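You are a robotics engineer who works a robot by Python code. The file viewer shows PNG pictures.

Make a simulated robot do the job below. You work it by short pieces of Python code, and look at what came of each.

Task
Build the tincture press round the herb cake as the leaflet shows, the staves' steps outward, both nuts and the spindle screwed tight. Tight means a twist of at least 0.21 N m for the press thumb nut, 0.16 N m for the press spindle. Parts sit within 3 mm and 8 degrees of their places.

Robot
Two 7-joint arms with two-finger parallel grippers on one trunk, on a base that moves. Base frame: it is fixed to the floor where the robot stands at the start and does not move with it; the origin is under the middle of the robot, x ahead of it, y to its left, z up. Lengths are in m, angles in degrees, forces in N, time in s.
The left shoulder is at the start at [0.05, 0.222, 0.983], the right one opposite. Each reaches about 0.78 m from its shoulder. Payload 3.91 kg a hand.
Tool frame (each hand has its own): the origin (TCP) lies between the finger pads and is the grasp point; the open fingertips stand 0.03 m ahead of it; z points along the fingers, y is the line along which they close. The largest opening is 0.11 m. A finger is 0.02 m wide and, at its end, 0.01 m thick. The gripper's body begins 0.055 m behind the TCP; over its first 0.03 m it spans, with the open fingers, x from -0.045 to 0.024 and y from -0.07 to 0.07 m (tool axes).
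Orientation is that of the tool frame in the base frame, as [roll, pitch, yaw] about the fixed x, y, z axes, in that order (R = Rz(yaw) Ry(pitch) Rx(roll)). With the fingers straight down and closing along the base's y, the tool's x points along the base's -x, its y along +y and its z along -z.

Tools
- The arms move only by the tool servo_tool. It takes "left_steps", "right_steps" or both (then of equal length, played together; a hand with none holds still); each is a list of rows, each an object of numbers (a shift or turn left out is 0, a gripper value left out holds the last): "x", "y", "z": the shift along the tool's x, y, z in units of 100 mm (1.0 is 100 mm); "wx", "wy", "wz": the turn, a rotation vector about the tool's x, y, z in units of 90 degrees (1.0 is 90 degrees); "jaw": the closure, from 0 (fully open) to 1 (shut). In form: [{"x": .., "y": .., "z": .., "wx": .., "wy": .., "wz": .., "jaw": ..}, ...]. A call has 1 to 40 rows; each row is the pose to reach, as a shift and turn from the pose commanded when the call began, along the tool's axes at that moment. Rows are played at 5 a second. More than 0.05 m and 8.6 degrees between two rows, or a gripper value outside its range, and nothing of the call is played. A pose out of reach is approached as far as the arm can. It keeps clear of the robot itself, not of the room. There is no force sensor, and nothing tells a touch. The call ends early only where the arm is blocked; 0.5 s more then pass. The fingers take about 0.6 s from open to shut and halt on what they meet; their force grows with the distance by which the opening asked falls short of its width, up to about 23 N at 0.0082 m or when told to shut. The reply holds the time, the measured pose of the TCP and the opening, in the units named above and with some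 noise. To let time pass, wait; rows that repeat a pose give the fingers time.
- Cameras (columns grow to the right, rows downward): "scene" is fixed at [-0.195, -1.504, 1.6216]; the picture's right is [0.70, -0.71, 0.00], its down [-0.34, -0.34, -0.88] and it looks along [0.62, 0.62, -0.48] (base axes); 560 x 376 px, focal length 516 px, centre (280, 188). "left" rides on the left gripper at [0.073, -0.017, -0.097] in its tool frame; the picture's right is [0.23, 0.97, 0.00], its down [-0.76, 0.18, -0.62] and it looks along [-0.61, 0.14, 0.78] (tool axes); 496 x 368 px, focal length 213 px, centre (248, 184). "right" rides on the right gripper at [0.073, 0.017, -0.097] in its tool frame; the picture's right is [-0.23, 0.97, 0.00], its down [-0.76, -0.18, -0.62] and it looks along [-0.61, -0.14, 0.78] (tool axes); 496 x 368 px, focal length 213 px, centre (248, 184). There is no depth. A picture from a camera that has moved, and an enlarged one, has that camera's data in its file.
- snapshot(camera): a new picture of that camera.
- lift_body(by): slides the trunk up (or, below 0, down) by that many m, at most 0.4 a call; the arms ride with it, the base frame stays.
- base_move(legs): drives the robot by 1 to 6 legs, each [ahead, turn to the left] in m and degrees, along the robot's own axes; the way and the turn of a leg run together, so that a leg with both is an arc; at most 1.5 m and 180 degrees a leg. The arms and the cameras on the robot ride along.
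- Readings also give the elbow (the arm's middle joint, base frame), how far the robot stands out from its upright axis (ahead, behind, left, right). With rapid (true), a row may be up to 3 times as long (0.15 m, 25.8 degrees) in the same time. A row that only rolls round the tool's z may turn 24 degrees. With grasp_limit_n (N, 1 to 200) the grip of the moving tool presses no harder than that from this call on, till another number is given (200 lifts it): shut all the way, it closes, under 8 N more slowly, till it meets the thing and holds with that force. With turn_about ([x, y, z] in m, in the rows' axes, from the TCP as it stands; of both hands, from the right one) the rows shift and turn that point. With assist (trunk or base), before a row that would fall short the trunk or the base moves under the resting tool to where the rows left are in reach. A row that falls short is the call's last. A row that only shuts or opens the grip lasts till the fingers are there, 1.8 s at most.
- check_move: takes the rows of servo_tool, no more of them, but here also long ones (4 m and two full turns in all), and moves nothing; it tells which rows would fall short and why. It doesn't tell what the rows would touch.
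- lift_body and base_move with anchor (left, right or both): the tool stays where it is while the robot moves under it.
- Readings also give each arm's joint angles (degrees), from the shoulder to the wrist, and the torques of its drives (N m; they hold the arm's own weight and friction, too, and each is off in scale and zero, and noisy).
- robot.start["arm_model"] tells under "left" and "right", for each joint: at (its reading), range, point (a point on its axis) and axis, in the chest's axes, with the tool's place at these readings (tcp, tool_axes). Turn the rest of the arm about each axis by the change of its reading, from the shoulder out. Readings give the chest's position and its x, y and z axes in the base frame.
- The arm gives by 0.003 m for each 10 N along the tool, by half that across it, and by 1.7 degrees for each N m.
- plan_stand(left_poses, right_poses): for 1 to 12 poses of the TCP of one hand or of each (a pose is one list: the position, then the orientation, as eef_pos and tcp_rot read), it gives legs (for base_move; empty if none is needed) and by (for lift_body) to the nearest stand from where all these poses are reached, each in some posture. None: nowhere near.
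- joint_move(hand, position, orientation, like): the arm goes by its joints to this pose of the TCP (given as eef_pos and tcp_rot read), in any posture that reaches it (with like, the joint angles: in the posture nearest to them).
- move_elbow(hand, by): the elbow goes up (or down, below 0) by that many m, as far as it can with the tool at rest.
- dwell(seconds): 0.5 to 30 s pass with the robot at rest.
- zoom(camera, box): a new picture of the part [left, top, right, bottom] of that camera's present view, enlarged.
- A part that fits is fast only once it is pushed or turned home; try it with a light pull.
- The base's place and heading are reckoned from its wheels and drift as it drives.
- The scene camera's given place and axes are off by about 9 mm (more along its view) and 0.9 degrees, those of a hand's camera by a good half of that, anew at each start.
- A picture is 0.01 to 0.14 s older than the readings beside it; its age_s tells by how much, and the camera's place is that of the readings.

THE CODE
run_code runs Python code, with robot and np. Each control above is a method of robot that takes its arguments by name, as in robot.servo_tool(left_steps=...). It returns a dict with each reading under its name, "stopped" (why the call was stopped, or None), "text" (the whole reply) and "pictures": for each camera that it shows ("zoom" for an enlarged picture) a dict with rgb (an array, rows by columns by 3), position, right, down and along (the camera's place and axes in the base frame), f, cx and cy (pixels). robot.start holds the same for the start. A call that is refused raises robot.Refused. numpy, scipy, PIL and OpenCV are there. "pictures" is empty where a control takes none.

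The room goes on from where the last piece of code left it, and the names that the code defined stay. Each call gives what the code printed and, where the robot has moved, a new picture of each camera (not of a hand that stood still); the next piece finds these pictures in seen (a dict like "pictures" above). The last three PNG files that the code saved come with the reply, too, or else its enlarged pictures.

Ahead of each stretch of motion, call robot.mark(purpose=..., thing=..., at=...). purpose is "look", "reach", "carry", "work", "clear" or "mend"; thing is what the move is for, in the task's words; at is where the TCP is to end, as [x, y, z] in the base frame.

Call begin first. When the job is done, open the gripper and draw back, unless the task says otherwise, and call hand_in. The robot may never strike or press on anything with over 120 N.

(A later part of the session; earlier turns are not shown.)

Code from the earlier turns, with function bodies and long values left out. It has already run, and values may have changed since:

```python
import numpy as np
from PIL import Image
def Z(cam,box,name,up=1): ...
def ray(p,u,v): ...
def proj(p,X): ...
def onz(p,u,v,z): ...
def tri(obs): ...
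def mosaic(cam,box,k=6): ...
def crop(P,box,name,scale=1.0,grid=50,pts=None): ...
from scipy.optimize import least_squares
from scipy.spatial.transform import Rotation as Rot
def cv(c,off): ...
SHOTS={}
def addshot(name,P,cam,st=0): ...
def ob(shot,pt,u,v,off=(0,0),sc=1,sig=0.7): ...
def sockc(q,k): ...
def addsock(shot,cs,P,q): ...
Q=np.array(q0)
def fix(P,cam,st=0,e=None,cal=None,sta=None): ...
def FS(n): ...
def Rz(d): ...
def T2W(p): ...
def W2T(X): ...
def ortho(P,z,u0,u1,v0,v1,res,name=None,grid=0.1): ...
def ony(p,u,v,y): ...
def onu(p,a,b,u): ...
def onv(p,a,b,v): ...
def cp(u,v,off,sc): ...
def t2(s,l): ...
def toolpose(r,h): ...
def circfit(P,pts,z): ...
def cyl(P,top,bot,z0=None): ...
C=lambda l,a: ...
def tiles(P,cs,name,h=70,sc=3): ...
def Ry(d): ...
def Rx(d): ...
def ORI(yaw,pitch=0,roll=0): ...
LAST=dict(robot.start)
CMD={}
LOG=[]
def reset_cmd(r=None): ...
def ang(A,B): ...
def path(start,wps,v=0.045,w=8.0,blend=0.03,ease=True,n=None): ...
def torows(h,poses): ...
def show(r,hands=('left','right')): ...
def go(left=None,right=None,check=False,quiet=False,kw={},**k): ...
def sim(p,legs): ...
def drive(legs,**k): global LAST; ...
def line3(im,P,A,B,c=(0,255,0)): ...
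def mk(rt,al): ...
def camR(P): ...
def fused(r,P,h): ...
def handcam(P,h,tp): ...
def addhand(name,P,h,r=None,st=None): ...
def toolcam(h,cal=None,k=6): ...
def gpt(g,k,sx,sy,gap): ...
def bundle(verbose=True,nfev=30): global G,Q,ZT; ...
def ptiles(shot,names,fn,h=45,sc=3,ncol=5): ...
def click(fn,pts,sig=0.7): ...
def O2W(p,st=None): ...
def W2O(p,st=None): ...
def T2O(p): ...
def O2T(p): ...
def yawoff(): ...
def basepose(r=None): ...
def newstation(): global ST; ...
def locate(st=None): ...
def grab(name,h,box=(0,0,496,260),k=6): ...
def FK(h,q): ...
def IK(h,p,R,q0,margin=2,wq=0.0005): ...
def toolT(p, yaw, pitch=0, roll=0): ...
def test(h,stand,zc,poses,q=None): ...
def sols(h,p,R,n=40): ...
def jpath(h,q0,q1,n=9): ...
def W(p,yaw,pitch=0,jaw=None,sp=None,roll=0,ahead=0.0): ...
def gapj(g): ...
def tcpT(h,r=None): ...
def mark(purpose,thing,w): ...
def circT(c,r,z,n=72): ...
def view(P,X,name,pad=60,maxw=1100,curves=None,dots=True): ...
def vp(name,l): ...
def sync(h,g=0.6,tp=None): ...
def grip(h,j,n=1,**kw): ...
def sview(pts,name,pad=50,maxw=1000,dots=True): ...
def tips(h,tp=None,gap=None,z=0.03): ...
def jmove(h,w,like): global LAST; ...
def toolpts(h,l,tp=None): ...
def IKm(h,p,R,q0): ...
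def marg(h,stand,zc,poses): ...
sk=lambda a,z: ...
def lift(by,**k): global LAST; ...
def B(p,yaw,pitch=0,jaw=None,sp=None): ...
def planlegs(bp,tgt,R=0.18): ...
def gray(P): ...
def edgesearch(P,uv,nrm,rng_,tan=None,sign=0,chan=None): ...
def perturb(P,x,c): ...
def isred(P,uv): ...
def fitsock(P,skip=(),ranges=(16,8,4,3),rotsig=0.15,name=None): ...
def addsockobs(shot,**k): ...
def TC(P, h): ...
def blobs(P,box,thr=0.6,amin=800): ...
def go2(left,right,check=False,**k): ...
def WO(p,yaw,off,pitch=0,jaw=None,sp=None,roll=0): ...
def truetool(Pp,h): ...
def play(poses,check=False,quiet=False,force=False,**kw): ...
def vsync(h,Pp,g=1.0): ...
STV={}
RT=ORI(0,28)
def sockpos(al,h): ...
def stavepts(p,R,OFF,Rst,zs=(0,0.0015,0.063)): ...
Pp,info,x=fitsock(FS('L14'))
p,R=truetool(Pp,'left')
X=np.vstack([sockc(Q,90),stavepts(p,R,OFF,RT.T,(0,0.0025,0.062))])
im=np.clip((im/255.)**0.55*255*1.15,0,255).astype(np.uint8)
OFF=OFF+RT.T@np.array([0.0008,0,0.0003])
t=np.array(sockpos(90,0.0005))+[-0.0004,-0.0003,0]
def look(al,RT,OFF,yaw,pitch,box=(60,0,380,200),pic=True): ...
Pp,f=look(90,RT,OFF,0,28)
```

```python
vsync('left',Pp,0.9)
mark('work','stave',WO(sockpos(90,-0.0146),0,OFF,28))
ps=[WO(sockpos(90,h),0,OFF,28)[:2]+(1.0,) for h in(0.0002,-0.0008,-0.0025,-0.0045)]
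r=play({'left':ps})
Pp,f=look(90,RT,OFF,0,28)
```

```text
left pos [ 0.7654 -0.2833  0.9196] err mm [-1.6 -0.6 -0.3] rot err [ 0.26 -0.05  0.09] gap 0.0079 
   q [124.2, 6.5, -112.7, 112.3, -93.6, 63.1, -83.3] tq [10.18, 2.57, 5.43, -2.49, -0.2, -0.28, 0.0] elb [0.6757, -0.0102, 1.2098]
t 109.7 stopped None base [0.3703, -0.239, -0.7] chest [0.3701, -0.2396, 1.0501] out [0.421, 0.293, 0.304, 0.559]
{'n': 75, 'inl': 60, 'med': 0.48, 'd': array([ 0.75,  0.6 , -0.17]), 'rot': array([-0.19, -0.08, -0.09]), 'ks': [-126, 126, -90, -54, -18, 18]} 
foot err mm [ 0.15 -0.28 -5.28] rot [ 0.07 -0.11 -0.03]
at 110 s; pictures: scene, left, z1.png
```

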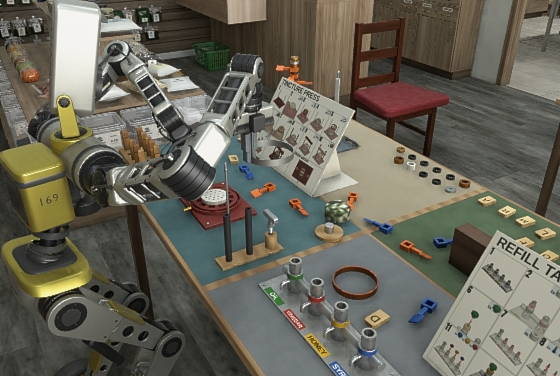

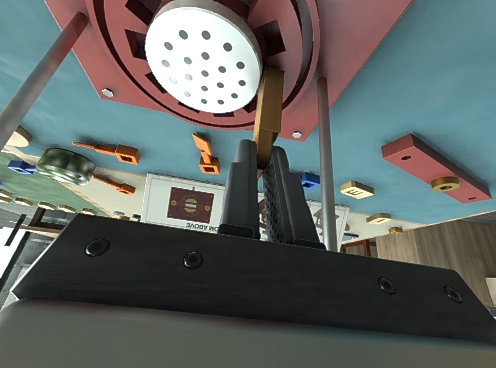

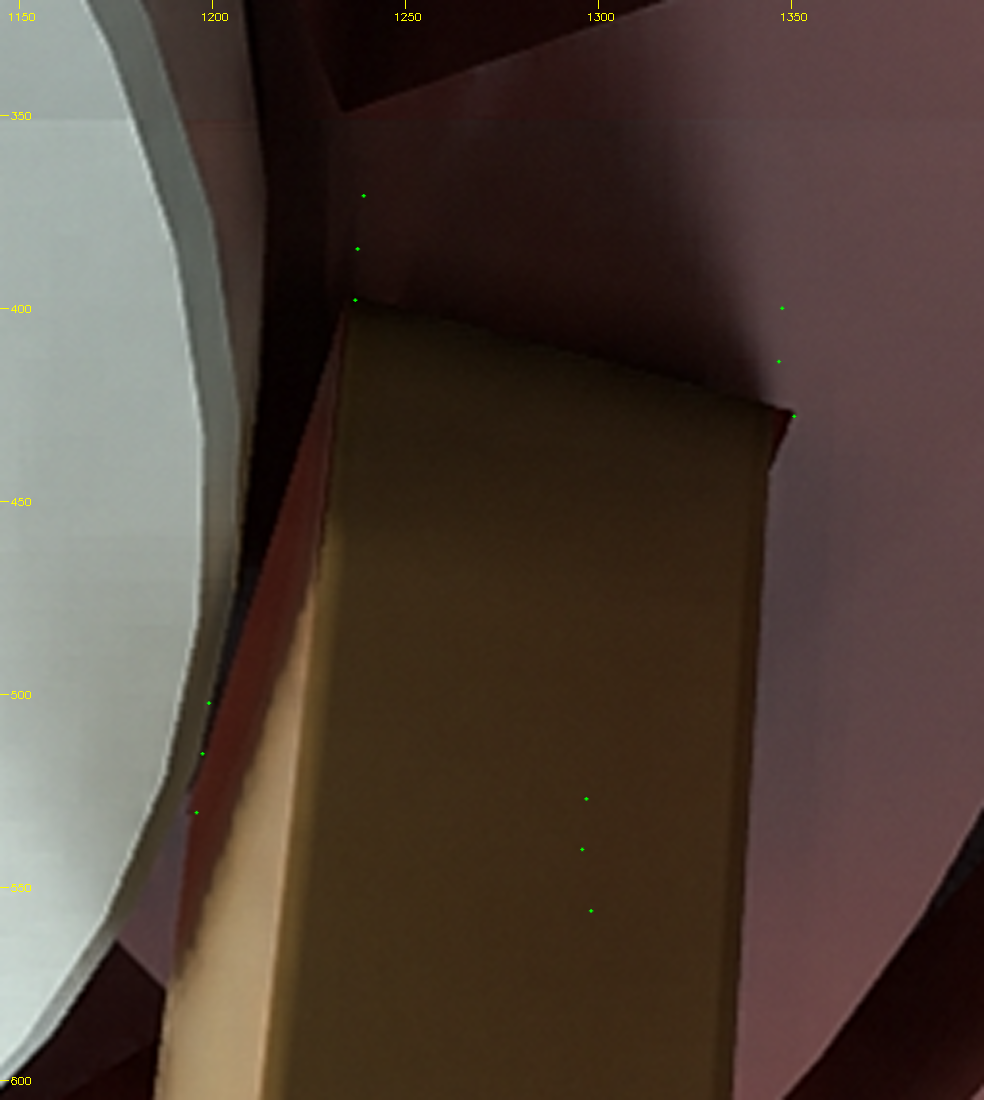

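```python
def wrench(h,r,r0):
    pp,RR,pts,axs=FK(h,r[h+'_joint angles']);J=np.cross(axs,pp-pts)
    dt=np.array(r[h+'_joint torques'])-np.array(r0[h+'_joint torques']);w=np.array([1,1,1,1,2,2,2.])
    return np.round(Rz(basepose()[2])@np.linalg.lstsq(J*w[:,None],dt*w,rcond=None)[0],1)
r0=LAST
r=play({'left':[WO(sockpos(90,h),0,OFF,28)[:2]+(1.0,) for h in(-0.009,-0.013,-0.016,-0.018)]})
Pp,f=look(90,RT,OFF,0,28);print('force',wrench('left',r,r0))
```

```text
left pos [ 0.7654 -0.2826  0.9105] err mm [-1.6  0.1  4.1] rot err [ 0.07 -0.11  0.09] gap 0.0079 
   q [123.1, 6.2, -113.6, 112.6, -95.4, 62.4, -82.0] tq [6.67, 1.12, 2.27, -0.79, 0.1, -0.4, 0.09] elb [0.677, -0.0074, 1.2021]
t 110.7 stopped None base [0.3703, -0.239, -0.7] chest [0.3694, -0.2394, 1.0503] out [0.421, 0.293, 0.303, 0.559]
{'n': 81, 'inl': 65, 'med': 0.36, 'd': array([0.5 , 0.09, 0.27]), 'rot': array([-0.05,  0.01,  0.13]), 'ks': [-126, 126, -90, -54, 18]} 
foot err mm [ -0.23  -0.55 -13.68] rot [ 0.09 -0.15  0.2 ]
force [  2.1  -0.2 -11.4]
at 111 s; pictures: scene, left, z1.png
```

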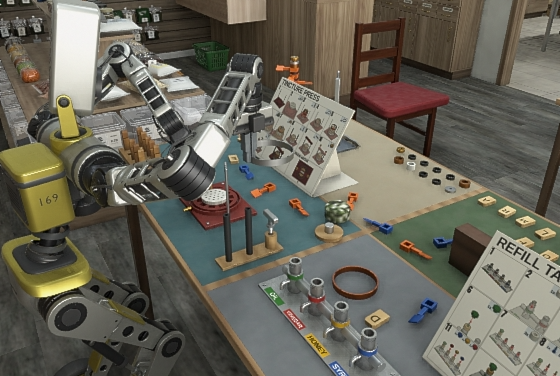

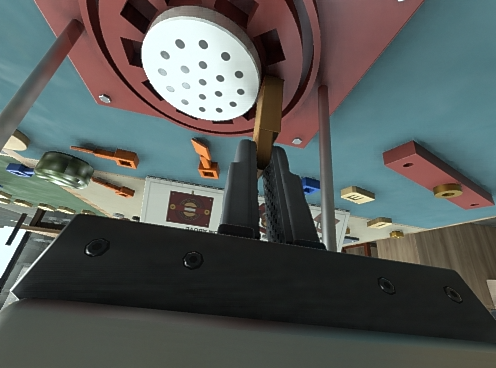

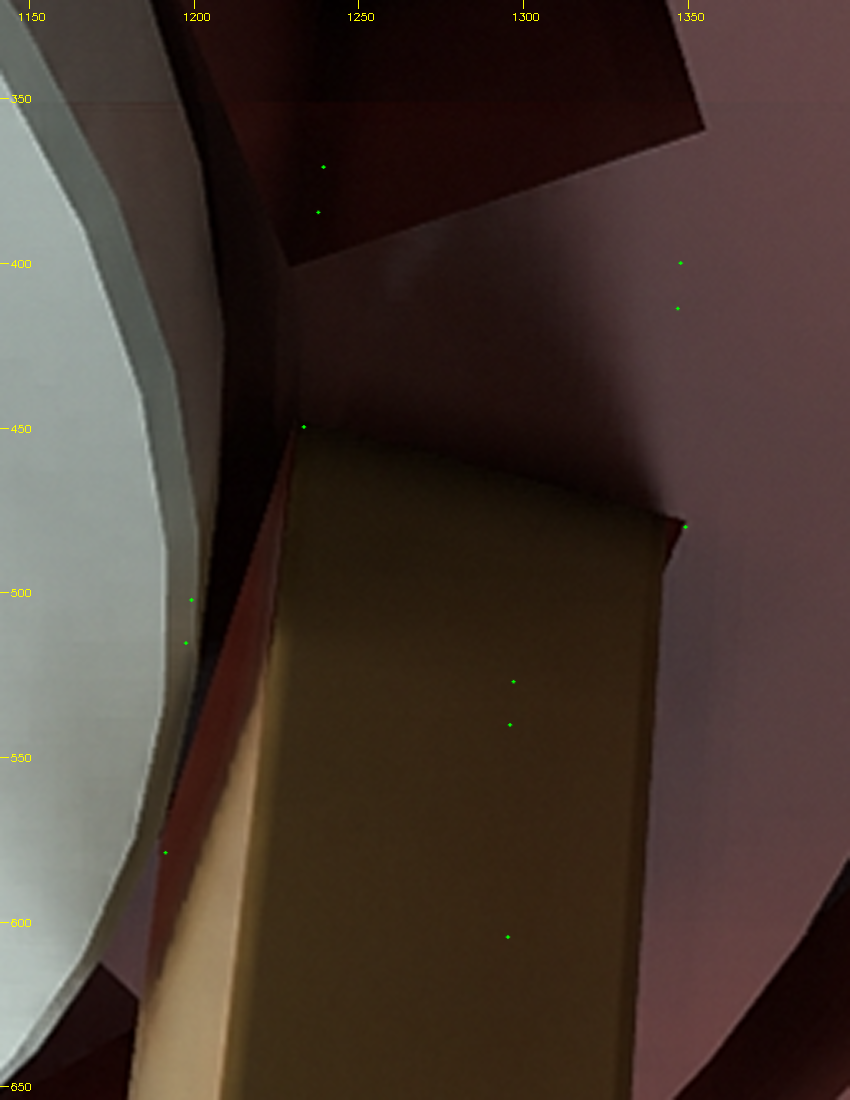

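```python
r=play({'left':[WO(sockpos(90,h),0,OFF,28)[:2]+(1.0,) for h in(-0.014,-0.0115)]})
Pp,f=look(90,RT,OFF,0,28);print('force',wrench('left',r,r0))
```

```text
left pos [ 0.7664 -0.2827  0.9128] err mm [-0.6 -0.  -0.1] rot err [0.04 0.2  0.04] gap 0.0079 
   q [123.3, 6.3, -113.3, 112.6, -94.8, 62.6, -82.4] tq [11.11, 3.09, 5.14, -2.32, -0.26, -0.05, 0.0] elb [0.6732, -0.0085, 1.2064]
t 111.5 stopped None base [0.3703, -0.239, -0.7] chest [0.37, -0.2395, 1.0499] out [0.421, 0.293, 0.303, 0.559]
{'n': 82, 'inl': 67, 'med': 0.37, 'd': array([ 0.19, -0.36,  0.14]), 'rot': array([-0.01, -0.1 ,  0.06]), 'ks': [-126, 126, -90, -54, -18, 18]} 
foot err mm [ -0.3   -0.52 -12.12] rot [ 0.1  -0.    0.19]
force [-0.8  1.7  2. ]
at 111 s; pictures: scene, z1.png
```

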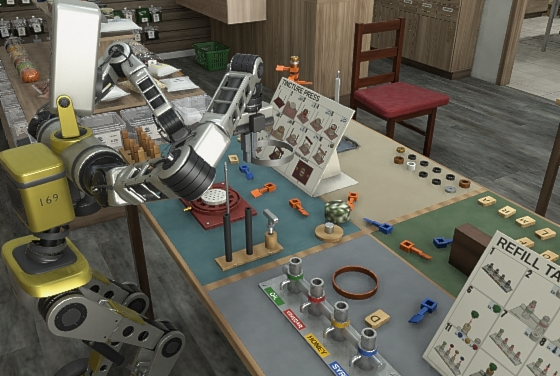

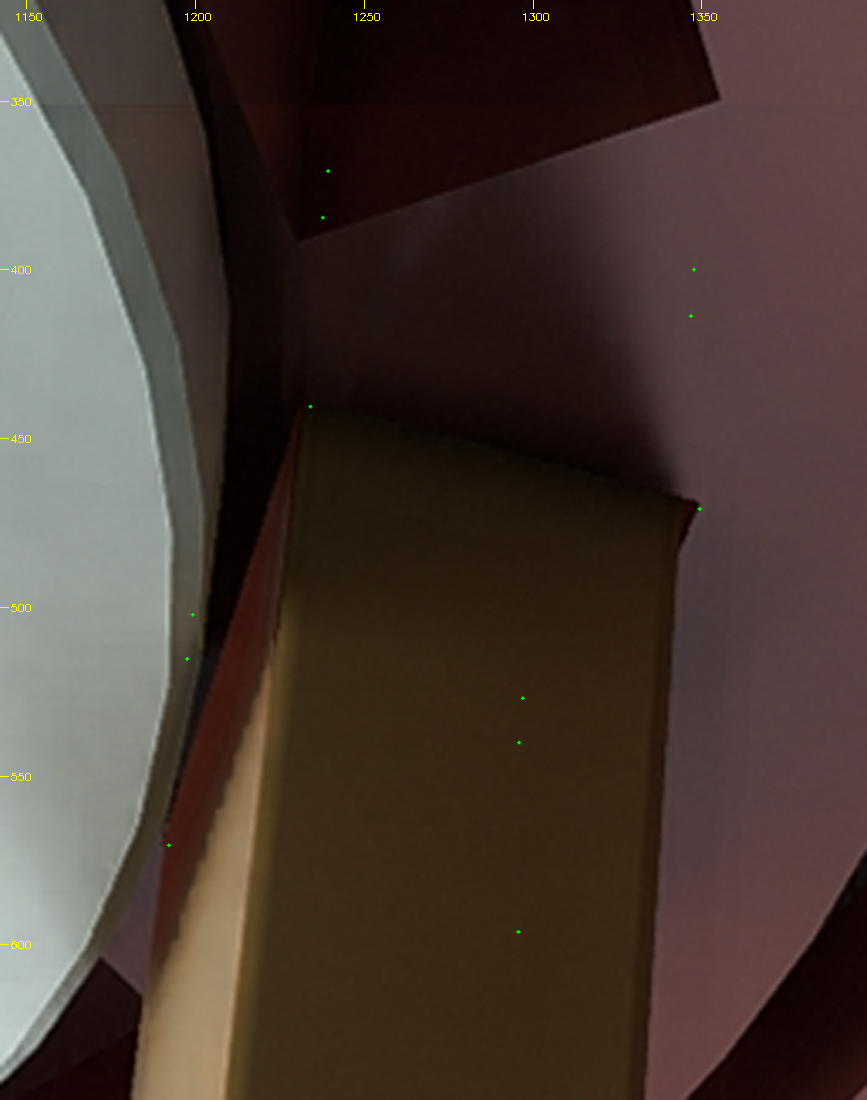

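```python
r=play({'left':[WO(sockpos(90,h),0,OFF,28)[:2]+(1.0,) for h in(-0.015,-0.019,-0.0225)]})
Pp,f=look(90,RT,OFF,0,28);print('force',wrench('left',r,r0))
p,R=truetool(Pp,'left');view(Pp,np.vstack([sockc(Q,90),stavepts(p,R,OFF,RT.T,(0,0.0025,0.062))]),'z1.png')
```

```text
left pos [ 0.766  -0.2834  0.912 ] err mm [-1.  -0.7 10.1] rot err [ 0.06 -0.62  0.24] gap 0.0079 
   q [123.0, 6.1, -113.6, 112.7, -96.0, 62.5, -81.5] tq [4.14, -0.59, 0.56, 0.26, 0.75, -0.62, 0.08] elb [0.6748, -0.0066, 1.2039]
t 112.3 stopped None base [0.3703, -0.239, -0.7] chest [0.369, -0.2395, 1.0499] out [0.421, 0.293, 0.302, 0.559]
{'n': 77, 'inl': 64, 'med': 0.33, 'd': array([ 0.42,  0.47, -0.93]), 'rot': array([-0.03,  0.04,  0.04]), 'ks': [126, -90, -54, 18]} 
foot err mm [  0.41  -0.85 -13.81] rot [ 0.13 -0.55  0.27]
force [  2.1  -1.2 -19. ]
at 112 s; pictures: scene, z1.png
```

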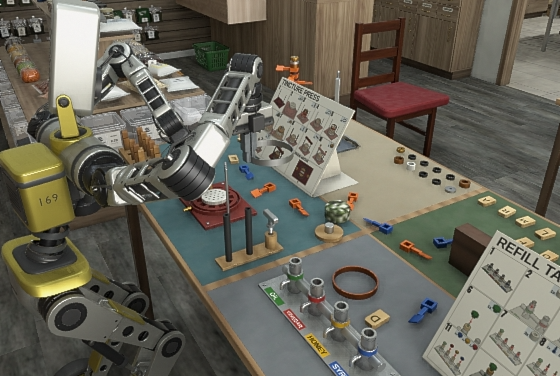

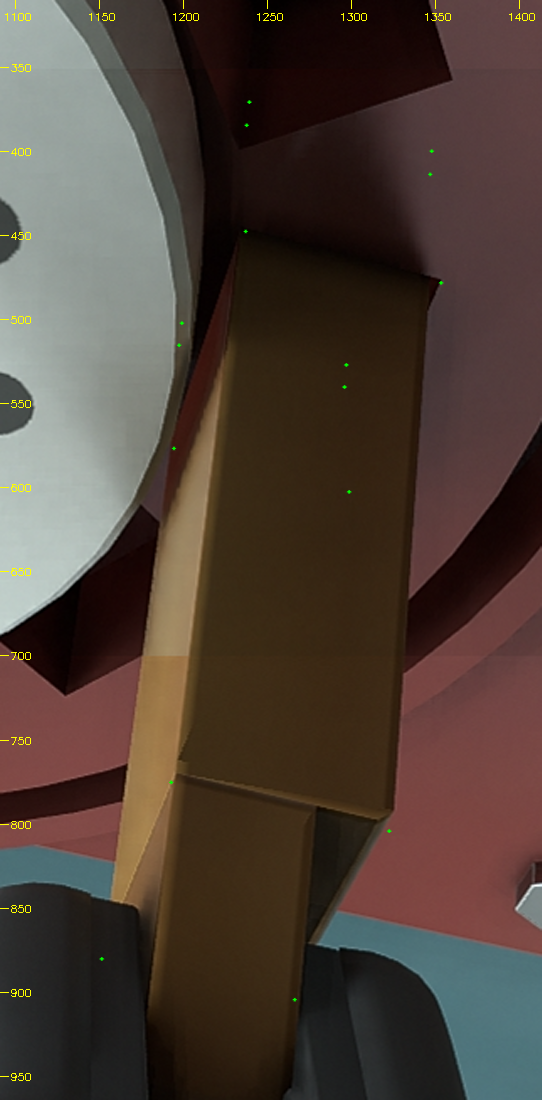

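```python
r=play({'left':[WO(sockpos(90,h),0,OFF,28)[:2]+(1.0,) for h in(-0.016,-0.0105)]})
Pp,f=look(90,RT,OFF,0,28,pic=False);print('force',wrench('left',r,r0))
```

```text
left pos [ 0.7656 -0.2828  0.915 ] err mm [-1.4 -0.1  1.1] rot err [ 0.19 -0.44  0.19] gap 0.0079 
   q [123.4, 6.3, -113.1, 112.7, -95.1, 62.9, -82.1] tq [10.91, 2.58, 5.7, -1.35, 0.11, -0.16, 0.04] elb [0.6762, -0.0069, 1.2047]
t 113.2 stopped None base [0.3703, -0.239, -0.7] chest [0.3708, -0.2394, 1.0489] out [0.421, 0.293, 0.303, 0.559]
{'n': 79, 'inl': 70, 'med': 0.35, 'd': array([ 0.81, -0.04, -0.9 ]), 'rot': array([-0.09, -0.05,  0.08]), 'ks': [-126, 126, -90, -54, 18]} 
foot err mm [  0.14  -0.48 -10.9 ] rot [ 0.19 -0.39  0.26]
force [-3.9  1.4  2.7]
at 113 s; pictures: scene, left, 1313_zoom.png, 1314_zoom.png, 1315_zoom.png
```

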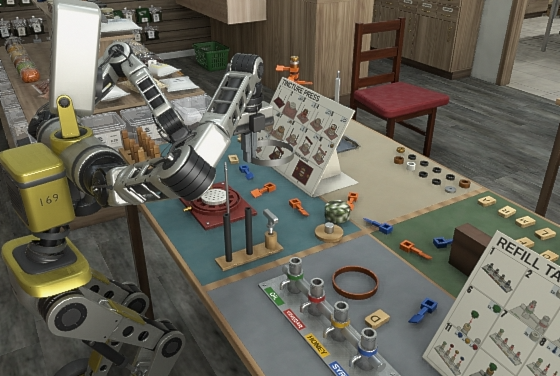

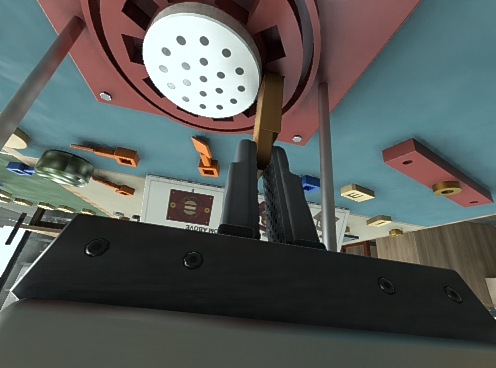

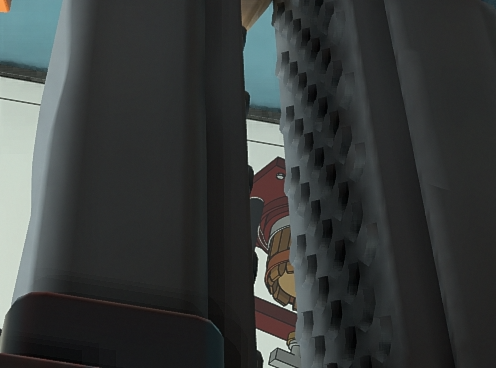

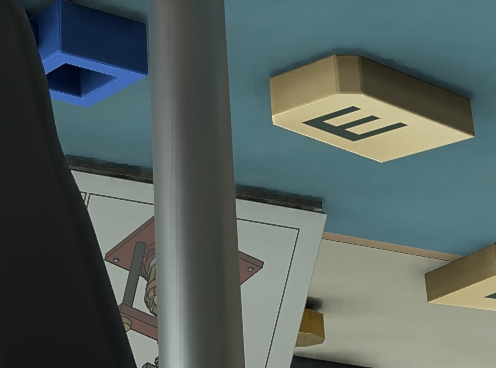

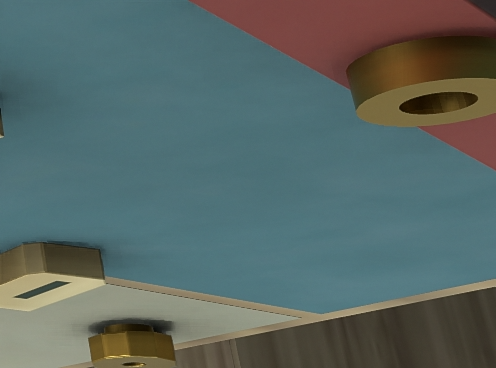

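```python
_Image_save=None
def wood(P):
    if 'w' not in P:
        g=gray(P);P['w']=g[...,1]-g[...,2]
    return P['w']
def fitstave(Pt,OFF,RT,foot=True,name=None):
    gray(Pt);Rs=RT.T;E=[]
    if foot: E+=[((-0.01,b,0.0015),(0,1,0),(0,0,-1),0) for b in np.linspace(-0.005,0.005,9)]
    E+=[((-0.0096,0.0069,z),(0,0,1),(0,1,0),1) for z in np.linspace(0.004,0.03,8)]
    E+=[((0.0096,-0.0069,z),(0,0,1),(0,-1,0),2) for z in np.linspace(0.006,0.03,8)]
    X=np.array([e[0] for e in E]);Tn=np.array([e[1] for e in E],float);N=np.array([e[2] for e in E],float);K=np.array([e[3] for e in E])
    pos=lambda x,X:OFF+(X+[x[0],x[1],0])@Rs.T
    x=np.zeros(2)
    for rg in(14,6,4):
        uv=proj(Pt,pos(x,X));tn=proj(Pt,pos(x,X+Tn*1e-3))-uv;tn/=np.linalg.norm(tn,axis=1)[:,None];nr=np.stack([-tn[:,1],tn[:,0]],1)
        nr*=np.sign(((proj(Pt,pos(x,X+N*1e-3))-uv)*nr).sum(1))[:,None]
        off,st,_=edgesearch(Pt,uv,nr,rg,sign=-1,chan=[0,1,-1]);m=uv+nr*off[:,None];ok=st>0.08
        s=least_squares(lambda y:np.r_[((proj(Pt,pos(y,X[ok]))-m[ok])*nr[ok]).sum(1),y/[0.002,0.001]],x,x_scale=1e-3,loss='cauchy',f_scale=1.5);x=s.x
    e=s.fun[:ok.sum()]
    print('stave fit mm',np.round(x*1e3,2),[(int((K[ok]==k).sum()),np.round(np.median(e[K[ok]==k]),1) if (K[ok]==k).any() else None) for k in range(3)])
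    return OFF+Rs@np.array([x[0],x[1],0])
def rows(ws,j=1.0): return [w[:2]+(j,) for w in ws]
CUR={}
def release_and_pick(name,pitch,via):
    s=STV[name];gp=np.array([s['u'],s['v']-0.0024*s['s'],0.886])
    g=W(gp,0,pitch,ahead=0.020,sp=0.022);pre=W(gp+[0,0,0.04],0,pitch,gapj(0.024),ahead=0.020)
    mark('reach','stave',g)
    r=go(via+[pre,g],quiet=True);e=tcpT('left')-O2T(g[0]);print('grasp err',np.round(e*1e3,1),r['left_joint angles'])
    CUR.update(name=name,pitch=pitch,gp=gp,r1=r,g=g);return e
def close_on():
    s=STV[CUR['name']];pitch=CUR['pitch'];r1=LAST
    r=grip('left',1.0,quiet=True);grab('LG','left',(180,40,340,220))
    p=(2*O2T(SHOTS['LG']['tool'][0])+tcpT('left',r1))/3+BIAS;RT=ORI(0,pitch)
    OFF=RT.T@(np.array([s['u'],p[1]+0.0025*s['s'],0.8073])-p);CUR.update(OFF=OFF,RT=RT)
    print('gap',r['left_finger_gap'],'OFF',OFF)
    Pt=TC(SHOTS['LG'],'left');view(Pt,stavepts(np.zeros(3),np.eye(3),OFF,RT.T,(0.015,0.061)),'z3.png',maxw=600)
    sync('left',0.3,SHOTS['LG']['tool'])
BIAS=np.array([0.0,0.0,-0.0005])
mark('clear','stave',W([-0.05,0.047,0.96],0))
w=WO(sockpos(90,-0.0145),0,OFF,28)
play({'left':[w[:2]+(1.0,),w[:2]+(gapj(0.024),)]},quiet=True)
p,R=CMD['left']
e=release_and_pick('A2',28,[(p-R[:,2]*0.045,R),W([-0.09,0.07,0.96],0,28),W([-0.135,0.30,0.965],0,28)])
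grab('L15','left',(180,40,340,220));crop(FS('L15'),[0,0,960,1080],'z1.png',0.7)
```

```text
Traceback (most recent call last):
  File "code75", line 44, in <module>
    e=release_and_pick('A2',28,[(p-R[:,2]*0.045,R),W([-0.09,0.07,0.96],0,28),W([-0.135,0.30,0.965],0,28)])
  File "code75", line 29, in release_and_pick
    r=go(via+[pre,g],quiet=True);e=tcpT('left')-O2T(g[0]);print('grasp err',np.round(e*1e3,1),r['left_joint angles'])
  File "code18", line 68, in go
    return play(poses,check,quiet,**kw)
  File "code56", line 10, in play
    if 'every row is in reach' not in t: raise RuntimeError(t)
                                         ^^^^^^^^^^^^^^^^^^^^^
RuntimeError: left hand would fall short: row 6, 7, 8, 9, 10, 11, 12, 13, 14 (row 6: joint 4 at its end (1 is at the shoulder); short by 0.011 m and 0.0 degrees; another posture of the arm reaches the last pose; with assist the robot looks for a place from which the rows are in reach)
at 114 s; pictures: scene, left
```

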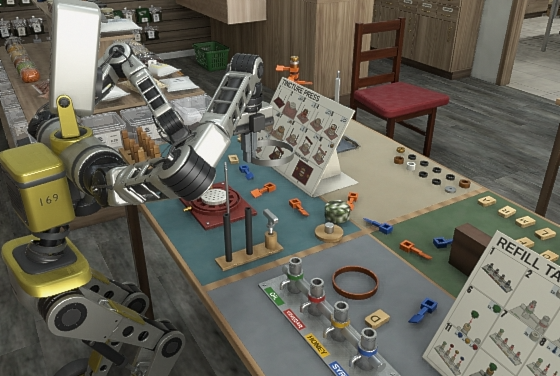

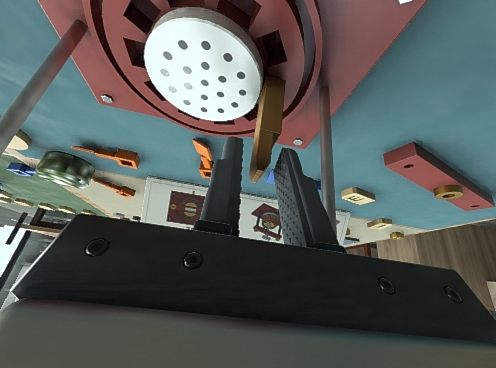

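```python
p,R=CMD['left']
e=release_and_pick('B3',28,[(p-R[:,2]*0.045,R),W([-0.07,0.07,0.96],0,26),W([-0.06,0.28,0.965],0,22)])
if np.abs(e[:2]).max()<0.004: close_on()
```

```text
grasp err [-0.4 -0.4  1. ] [129.0, 95.2, -122.3, 122.8, -98.3, 70.8, -160.4]
gap 0.0079 OFF [ 0.0366 -0.0025  0.0909]
at 118 s; pictures: scene, left, z3.png
```

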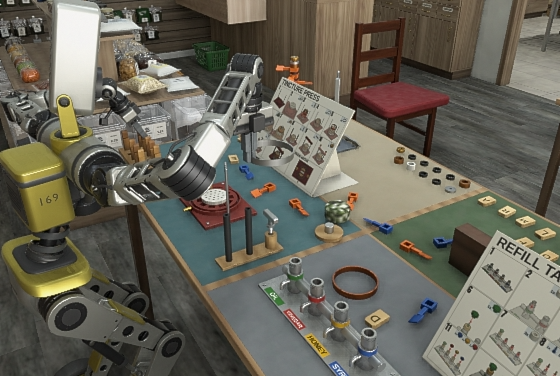

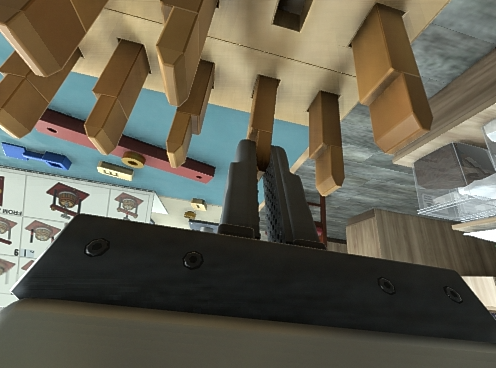

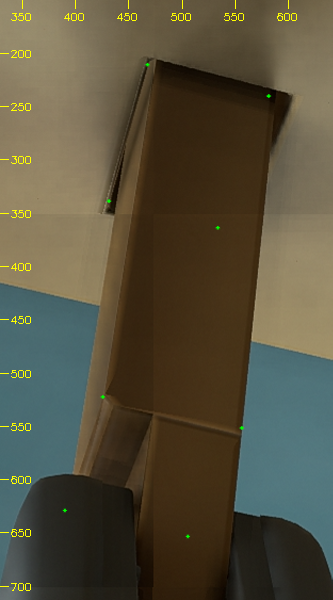

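```python
def SW(p,sp=None,rot=None): return WO(p,CUR['rot'] if rot is None else rot,CUR['OFF'],CUR['pitch'],sp=sp)
def slook(foot=True,pic=True,box=(40,0,440,220)):
    al=CUR['al'];grab('LS','left',box)
    if foot: CUR['OFF']=fitstave(TC(SHOTS['LS'],'left'),CUR['OFF'],CUR['RT'])
    Pp,info,x=fitsock(FS('LS'),skip=DONE)
    p,R=truetool(Pp,'left');f=W2T(p+R@CUR['OFF']);e=Rz(-al)@(f-sockpos(al,0))*1e3
    print(info,'\nfoot err (radial,tang,h) mm',np.round(e,2),'rot',np.round(np.degrees(Rot.from_matrix(Rz(-Q[3])@R@ORI(CUR['rot'],CUR['pitch']).T).as_rotvec()),2))
    if pic: view(Pp,np.vstack([sockc(Q,al),stavepts(p,R,CUR['OFF'],CUR['RT'].T,(0.0015,0.061))]),'z1.png',pad=60,maxw=900)
    CUR.update(Pp=Pp,e=e,info=info);return e
def carry(al,rot,via,h=0.004):
    s=STV[CUR['name']];CUR.update(al=al,rot=rot);assert (90*s['s']+rot-al)%360==0
    p0,R0=CMD['left'];out=np.array([np.cos(np.radians(al)),np.sin(np.radians(al)),0])
    hv=np.array(sockpos(al,h))+0.0008*out
    wp=[(p0+[0,0,0.025],R0,None,0.025),(p0+[0,0,0.108],R0)]+[SW(p,rot=rot*f) for p,f in via]+[SW(hv+[0,0,0.03]+0.002*out),SW(hv,sp=0.015)]
    mark('carry','stave',wp[-1]);r=go(wp,quiet=True);print(r['left_joint angles'],r['time']);CUR['r0']=r
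DONE=[90]
carry(-90,0,[([-0.05,0.36,0.92],0),([-0.06,0.10,0.92],0),([-0.04,-0.03,0.90],0)])
e=slook()
```

```text
[124.8, -10.5, -108.9, 96.9, -86.6, 64.9, -82.7] 122.0
stave fit mm [0.59 0.6 ] [(9, np.float64(0.0)), (8, np.float64(-0.4)), (8, np.float64(-0.6))]
{'n': 93, 'inl': 72, 'med': 0.57, 'd': array([-0.25, -0.3 , -0.39]), 'rot': array([0.02, 0.04, 0.11]), 'ks': [-126, 162, -18, 18, 54, 126, -162]} 
foot err (radial,tang,h) mm [1.47 0.25 3.76] rot [-0.   -0.14  0.25]
at 122 s; pictures: scene, left, z1.png
```

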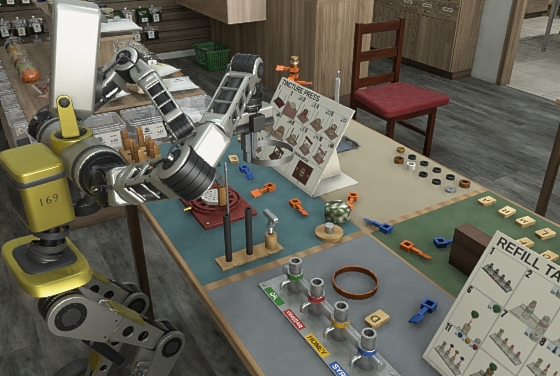

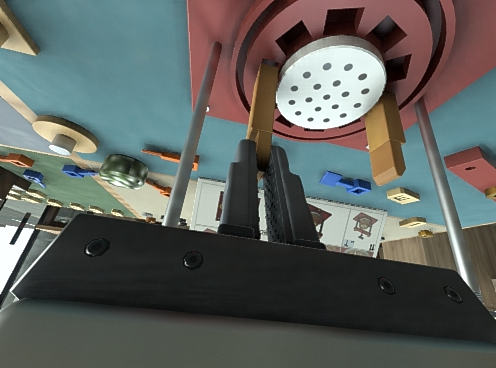

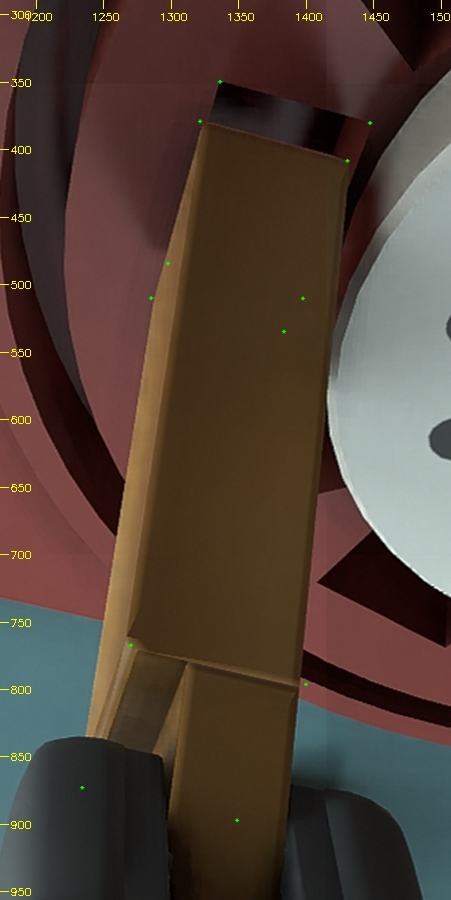

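```python
def enter(gain=0.85):
    al=CUR['al'];vsync('left',CUR['Pp'],gain);h0=CUR['e'][2]*1e-3
    mark('work','stave',SW(sockpos(al,-0.014)))
    hs=([max(0.0015,h0*0.5)] if h0>0.002 else [])+[0.0003,-0.0018,-0.0048]
    r=play({'left':rows([SW(sockpos(al,h)) for h in hs])},quiet=True)
    F=wrench('left',r,CUR['r0']);e=slook(False);print('force',F)
    return e[2]<-2.8
def home():
    al=CUR['al']
    r=play({'left':rows([SW(sockpos(al,h)) for h in(-0.010,-0.014,-0.0162)])},quiet=True)
    F=wrench('left',r,CUR['r0']);e=slook(False);print('force',F);return e[2]<-12.8
if enter(): print(home())
```

```text
{'n': 92, 'inl': 78, 'med': 0.57, 'd': array([ 0.98, -0.07,  0.63]), 'rot': array([-0.02, -0.04, -0.04]), 'ks': [-126, 162, -18, 18, 54, 126, -162]} 
foot err (radial,tang,h) mm [-0.28 -0.58 -4.67] rot [-0.01 -0.19  0.09]
force [-1.   0.8  0.7]
{'n': 91, 'inl': 67, 'med': 0.43, 'd': array([ 0.14, -0.78, -0.22]), 'rot': array([0.04, 0.08, 0.07]), 'ks': [-126, 162, -18, 126, -162]} 
foot err (radial,tang,h) mm [ -0.67  -0.17 -13.25] rot [-0.01 -0.24  0.32]
force [ 0.3 -0.6 -6.8]
True
at 124 s; pictures: scene, left, z1.png
```

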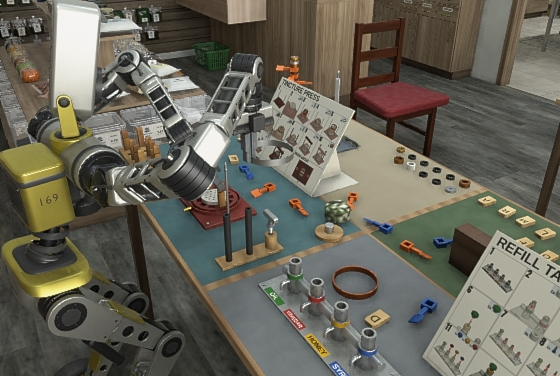

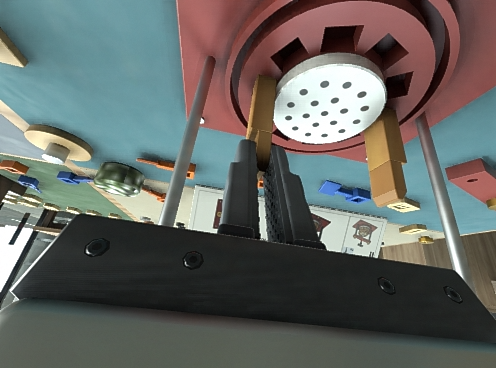

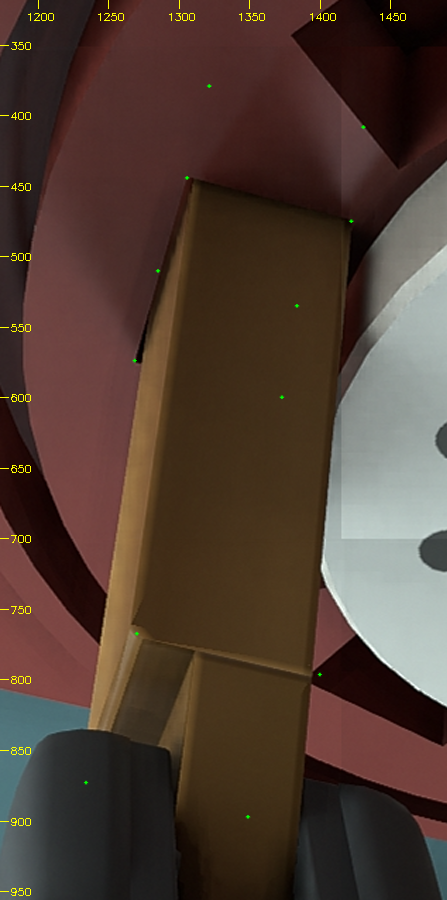

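```python
def letgo():
    al=CUR['al'];DONE.append(al);mark('clear','stave',SW(sockpos(al,0.04)))
    play({'left':[SW(sockpos(al,-0.0145))[:2]+(gapj(0.023),)]},quiet=True)
letgo()
p,R=CMD['left']
e=release_and_pick('B4',0,[(p-R[:,2]*0.045,R),W([-0.075,0.0,0.965],0,24),W([-0.075,0.2,0.975],0,12)])
if np.abs(e[:2]).max()<0.004:
    close_on()
    carry(54,144,[([-0.07,0.36,0.92],0.25),([-0.06,0.10,0.92],0.8),([0.0,0.035,0.92],0.97),([0.03,0.041,0.90],1)])
    e=slook()
```

```text
grasp err [2.  1.6 1. ] [123.6, 73.9, -122.1, 94.9, -81.3, 89.7, -171.5]
gap 0.0078 OFF [ 0.0019 -0.0025  0.0991]
STOPPED time: 134.6
left_eef_pos: [0.8076, -0.2973, 0.9882]
left_tcp_rot: [179.9, -2.2, -46.0]
left_finger_gap: 0.0079
left_joint angles: [131.4, -3.0, -121.9, 75.9, -40.3, 73.3, 14.5]
left_joint torques: [12.68, 4.44, 3.82, -3.62, -0.08, -0.15, 0.01]
left_elbow: [0.6495, -0.0527, 1.234]
right_eef_pos: [0.6836, -0.6213, 1.1164]
right_tcp_rot: [179.9, -0.2, 86.8]
right_finger_gap: 0.0025
right_joint angles: [169.4, 66.8, -134.6, 101.0, -58.0, 115.4, -57.7]
right_joint torques: [8.66, -10.1, 4.32, -2.93, 0.08, -0.05, 0.0]
right_elbow: [0.4523, -0.7308, 1.1745]
left joints allow a turn about the tool's z of: [200.0, -170.0]
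trunk travel left (down, up): [-0.292, 0.19]
robot x, y, heading: [0.3704, -0.2389, -0.7]
stands out: [0.525, 0.293, 0.293, 0.559]
chest position: [0.3699, -0.24, 1.0469]
chest axes: [[0.9999, -0.012, -0.0001], [0.012, 0.9999, 0.0], [0.0001, 0.0, 1.0]]
stopped in row 25 (left hand): the arm was blocked; the commanded pose is now the measured one
[131.4, -3.0, -121.9, 75.9, -40.3, 73.3, 14.5] 134.6
stave fit mm [3.11 0.  ] [(0, None), (5, np.float64(0.1)), (6, np.float64(-0.1))]
{'n': 108, 'inl': 100, 'med': 0.58, 'd': array([ 0.3 , -0.39,  0.6 ]), 'rot': array([-0.03, -0.05, -0.16]), 'ks': [-126, 162, -54, -18, 18, 54, -162]} 
foot err (radial,tang,h) mm [ 3.82 -6.39 63.63] rot [-1.34 -1.84  0.48]
at 135 s; pictures: scene, left, z3.png, z1.png
```

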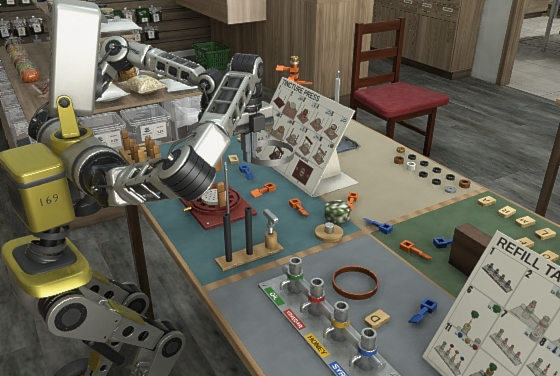

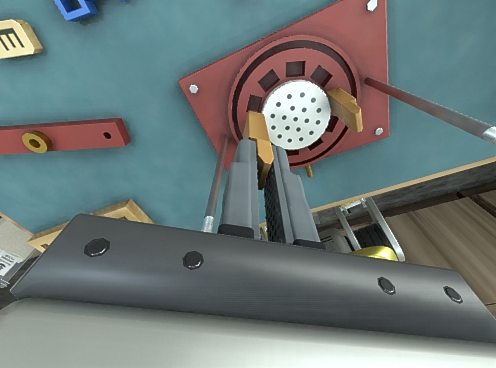

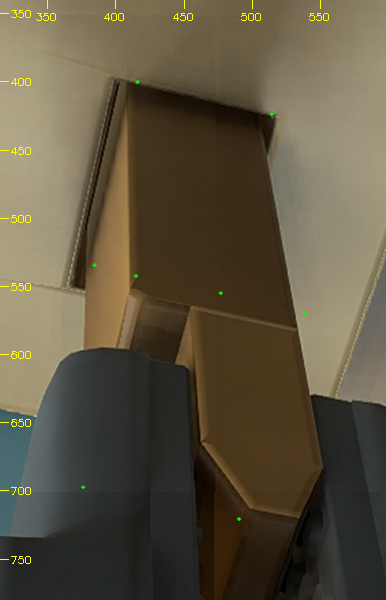

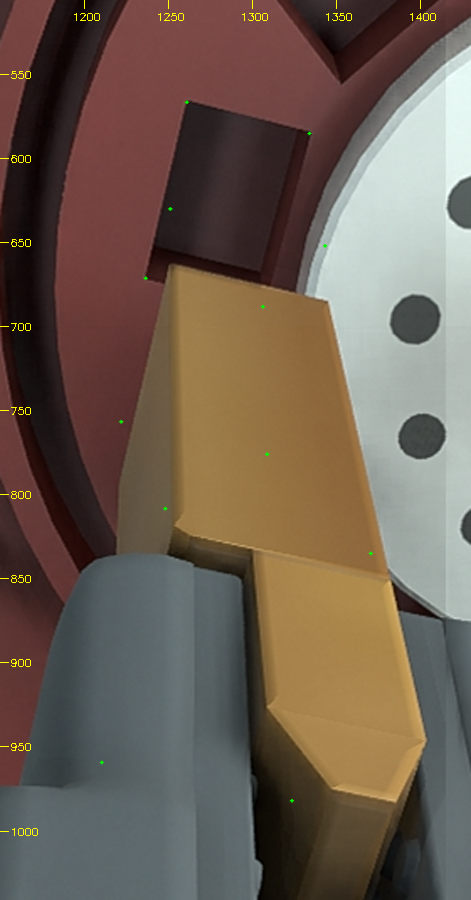

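```python
p0,R0_=toolpose(LOG[-2],'left');al=54;out=np.array([np.cos(np.radians(al)),np.sin(np.radians(al)),0]);hv=np.array(sockpos(al,0.004))+0.0008*out
print(CUR['OFF'])
wp=[(p0+[0,0,0.025],R0_,None,0.025),(p0+[0,0,0.108],R0_)]+[SW(p,rot=144*f) for p,f in [([-0.07,0.36,0.92],0.25),([-0.06,0.10,0.92],0.8),([0.0,0.035,0.92],0.97),([0.03,0.041,0.90],1)]]+[SW(hv+[0,0,0.03]+0.002*out),SW(hv,sp=0.015)]
ps=path((p0,R0_,1.0),wp);print(len(ps))
for i,(p,R,j) in enumerate(ps):
    if i>=17: print(i+1,O2T(p),'foot',O2T(p+R@CUR['OFF']),'rod in tool',R.T@(T2O([0,0.092,0.9884])-p))
print(tcpT('left'))
sview(np.vstack([circT([0,0],0.1,0.81,12),circT([0,0],0.1,1.0,12)]),'z2.png',dots=False);
crop(FS('LS'),[500,200,2200,1320],'z3.png',0.8)
```

```text
[-0.0012 -0.0025  0.0991]
26
18 [-0.0622  0.1084  1.0191] foot [-0.0603  0.1104  0.92  ] rod in tool [ 0.0385 -0.0515  0.0307]
19 [-0.0505  0.0858  1.0191] foot [-0.0489  0.088   0.92  ] rod in tool [ 0.0196 -0.0469  0.0307]
20 [-0.0313  0.0652  1.0191] foot [-0.0301  0.0677  0.92  ] rod in tool [-0.0023 -0.0412  0.0307]
21 [-0.0122  0.0446  1.0191] foot [-0.0113  0.0472  0.92  ] rod in tool [-0.0248 -0.0421  0.0307]
22 [0.0136 0.0351 1.0096] foot [0.0142 0.0378 0.9106] rod in tool [-0.0459 -0.0362  0.0212]
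23 [0.0298 0.0388 0.9752] foot [0.0303 0.0416 0.8762] rod in tool [-0.0554 -0.0255 -0.0132]
24 [0.0296 0.0387 0.9504] foot [0.0301 0.0415 0.8513] rod in tool [-0.0553 -0.0257 -0.038 ]
25 [0.0291 0.038  0.936 ] foot [0.0296 0.0407 0.8369] rod in tool [-0.0553 -0.0266 -0.0524]
26 [0.0288 0.0376 0.9296] foot [0.0293 0.0403 0.8305] rod in tool [-0.0553 -0.0271 -0.0588]
[0.0326 0.0397 0.9882]
at 135 s; pictures: z2.png, z3.png
```

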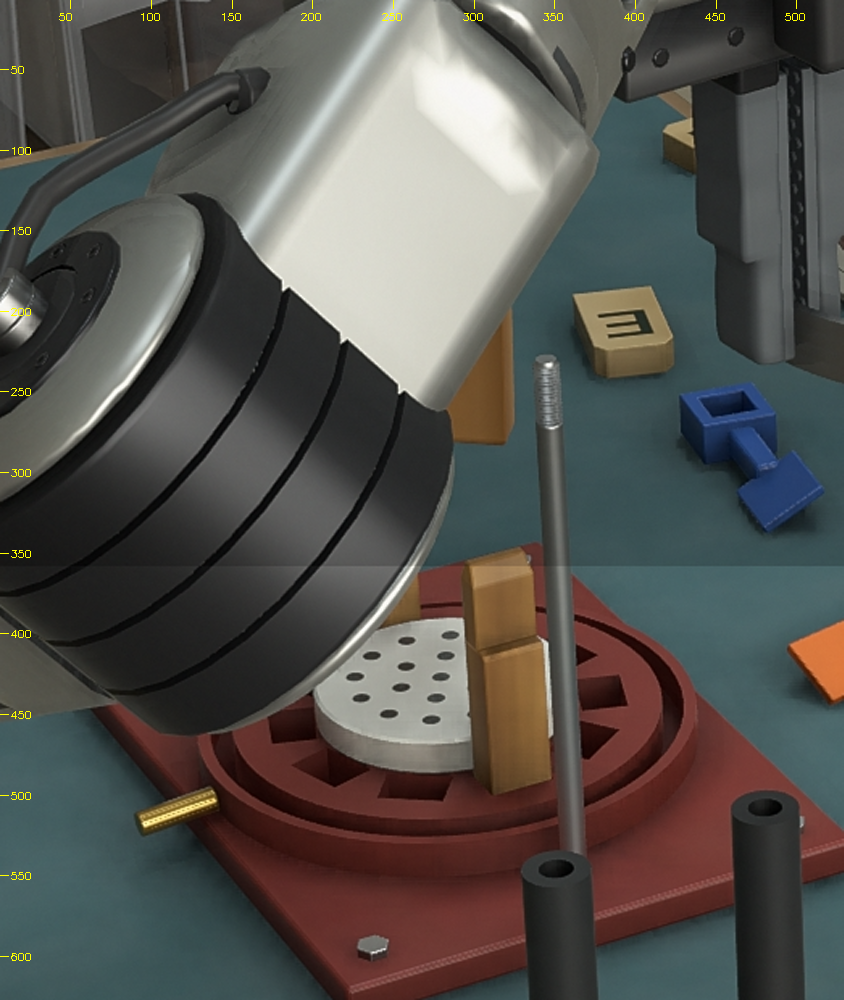

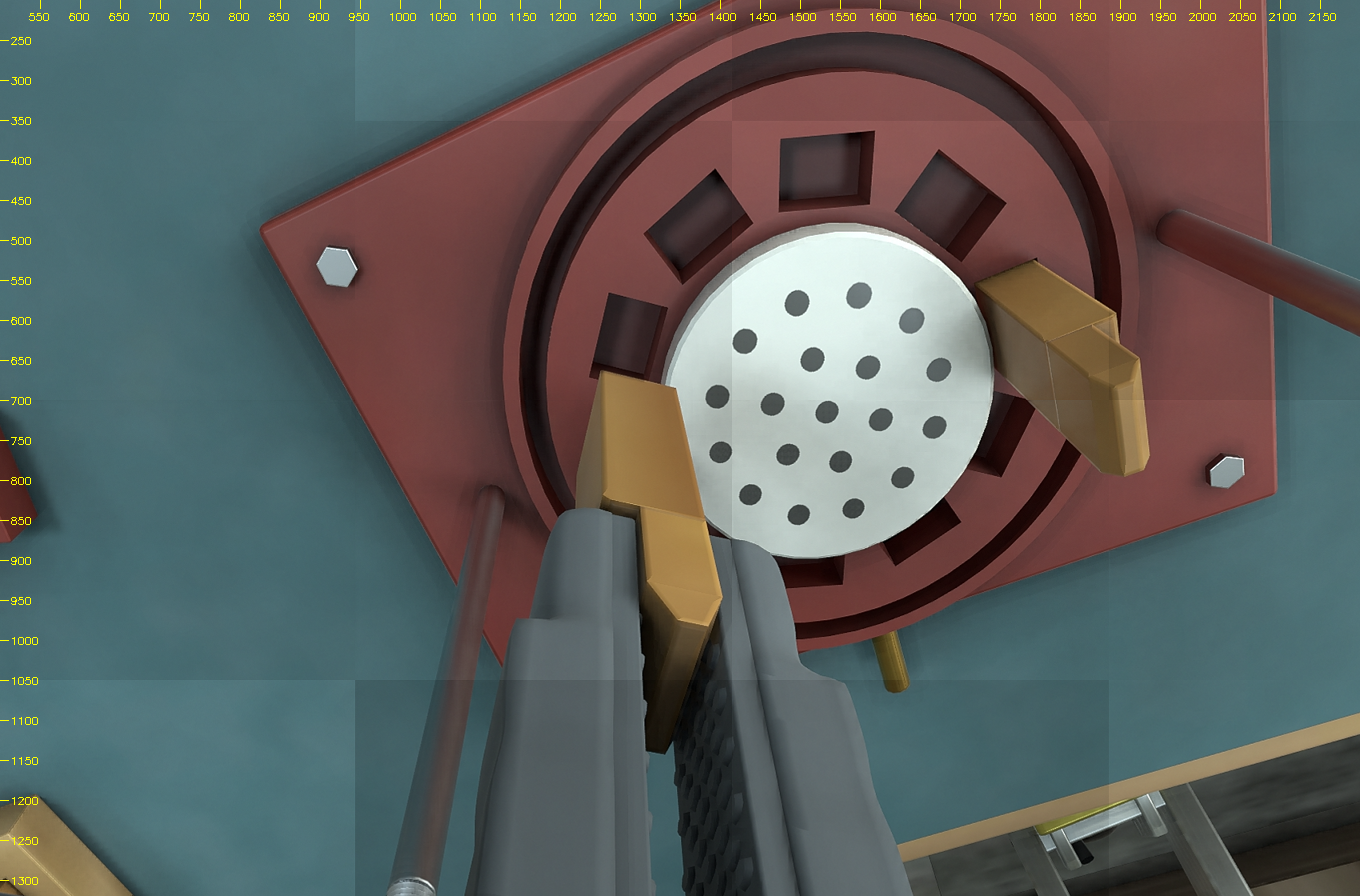

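```python
def stavefit_pts(Pt,uv,M,OFF,RT):
    def pos(x):
        Rs=RT.T@Ry(x[3])@Rx(x[4]);c=np.array([0,0,0.08]);return OFF+RT.T@(c+x[:3])+(np.array(M)-c)@Rs.T,Rs
    s=least_squares(lambda x:np.r_[(proj(Pt,pos(x)[0])-uv).ravel(),x[4]/0.5],np.zeros(5),x_scale=[1e-3]*3+[1,1])
    Rs=pos(s.x)[1];o=OFF+RT.T@(np.array([0,0,0.08])+s.x[:3])-Rs@[0,0,0.08];return s.x,np.round(s.fun,1),o,Rs
M=[(-0.01,-0.0063,0.0015),(-0.0097,0.0067,0.0015),(-0.0097,0.0068,0.061),(-0.0096,-0.0066,0.060),(-0.0097,-0.0018,0.0827),(-0.0097,0.0068,0.0827),(-0.0087,0.0007,0.0897),(-0.0087,0.0043,0.0897)]
uv=np.array(vp('z1.png',[(173,265),(329,301),(390,580),(176,527),(270,706),(425,742),(333,787),(395,801)]))
OFF0=np.array([0.0019,-0.0025,0.0991])
x,res,o,Rs=stavefit_pts(TC(SHOTS['LS'],'left'),uv,M,OFF0,CUR['RT']);print(x,res,o)
p,R=truetool(CUR['Pp'],'left');print('foot',W2T(p+R@o))
# same fit on the picture at the grasp, as a check of the model
Pt=TC(SHOTS['LG'],'left');X=stavepts(np.zeros(3),np.eye(3),OFF0,CUR['RT'].T,(0.015,0.061));uvv=proj(Pt,X);b0=(int(uvv[:,0].min()-60),int(uvv[:,1].min()-60));sc=600/max(int(uvv[:,0].max()+60)-b0[0],int(uvv[:,1].max()+60)-b0[1])
uv2=np.array([cp(*q,b0,sc) for q in[(297,328),(131,290),(203,443),(323,468),(250,510),(297,518)]])
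print(stavefit_pts(Pt,uv2,M[2:],OFF0,CUR['RT'])[:3])
X=np.array([p+R@(o+Rs@np.array([a*0.01,b*0.007,z])) for a in(-1,1) for b in(-1,1) for z in(0,0.061)]);sview(X,'z2.png');
```

```text
[-0.002  -0.0002  0.0104 -4.6099  0.1644] [ 1.2 -0.2 -3.4  1.3  0.8 -1.5  2.5  0.   2.7 -1.5  2.9 -3.6 -5.2  2.7 -1.6  2.7  0.3] [-0.0026 -0.0024  0.0884]
foot [0.0348 0.04   0.9007]
(array([-0.0003, -0.0002,  0.0029, -1.1658, -1.2367]), array([-0.8,  1. ,  0.6,  0.5,  2.5, -2. ,  1.8, -3. , -3.8,  1. , -0.2,  2.5, -2.5]), array([ 0.0006, -0.0044,  0.0961]))
at 135 s; pictures: z2.png
```

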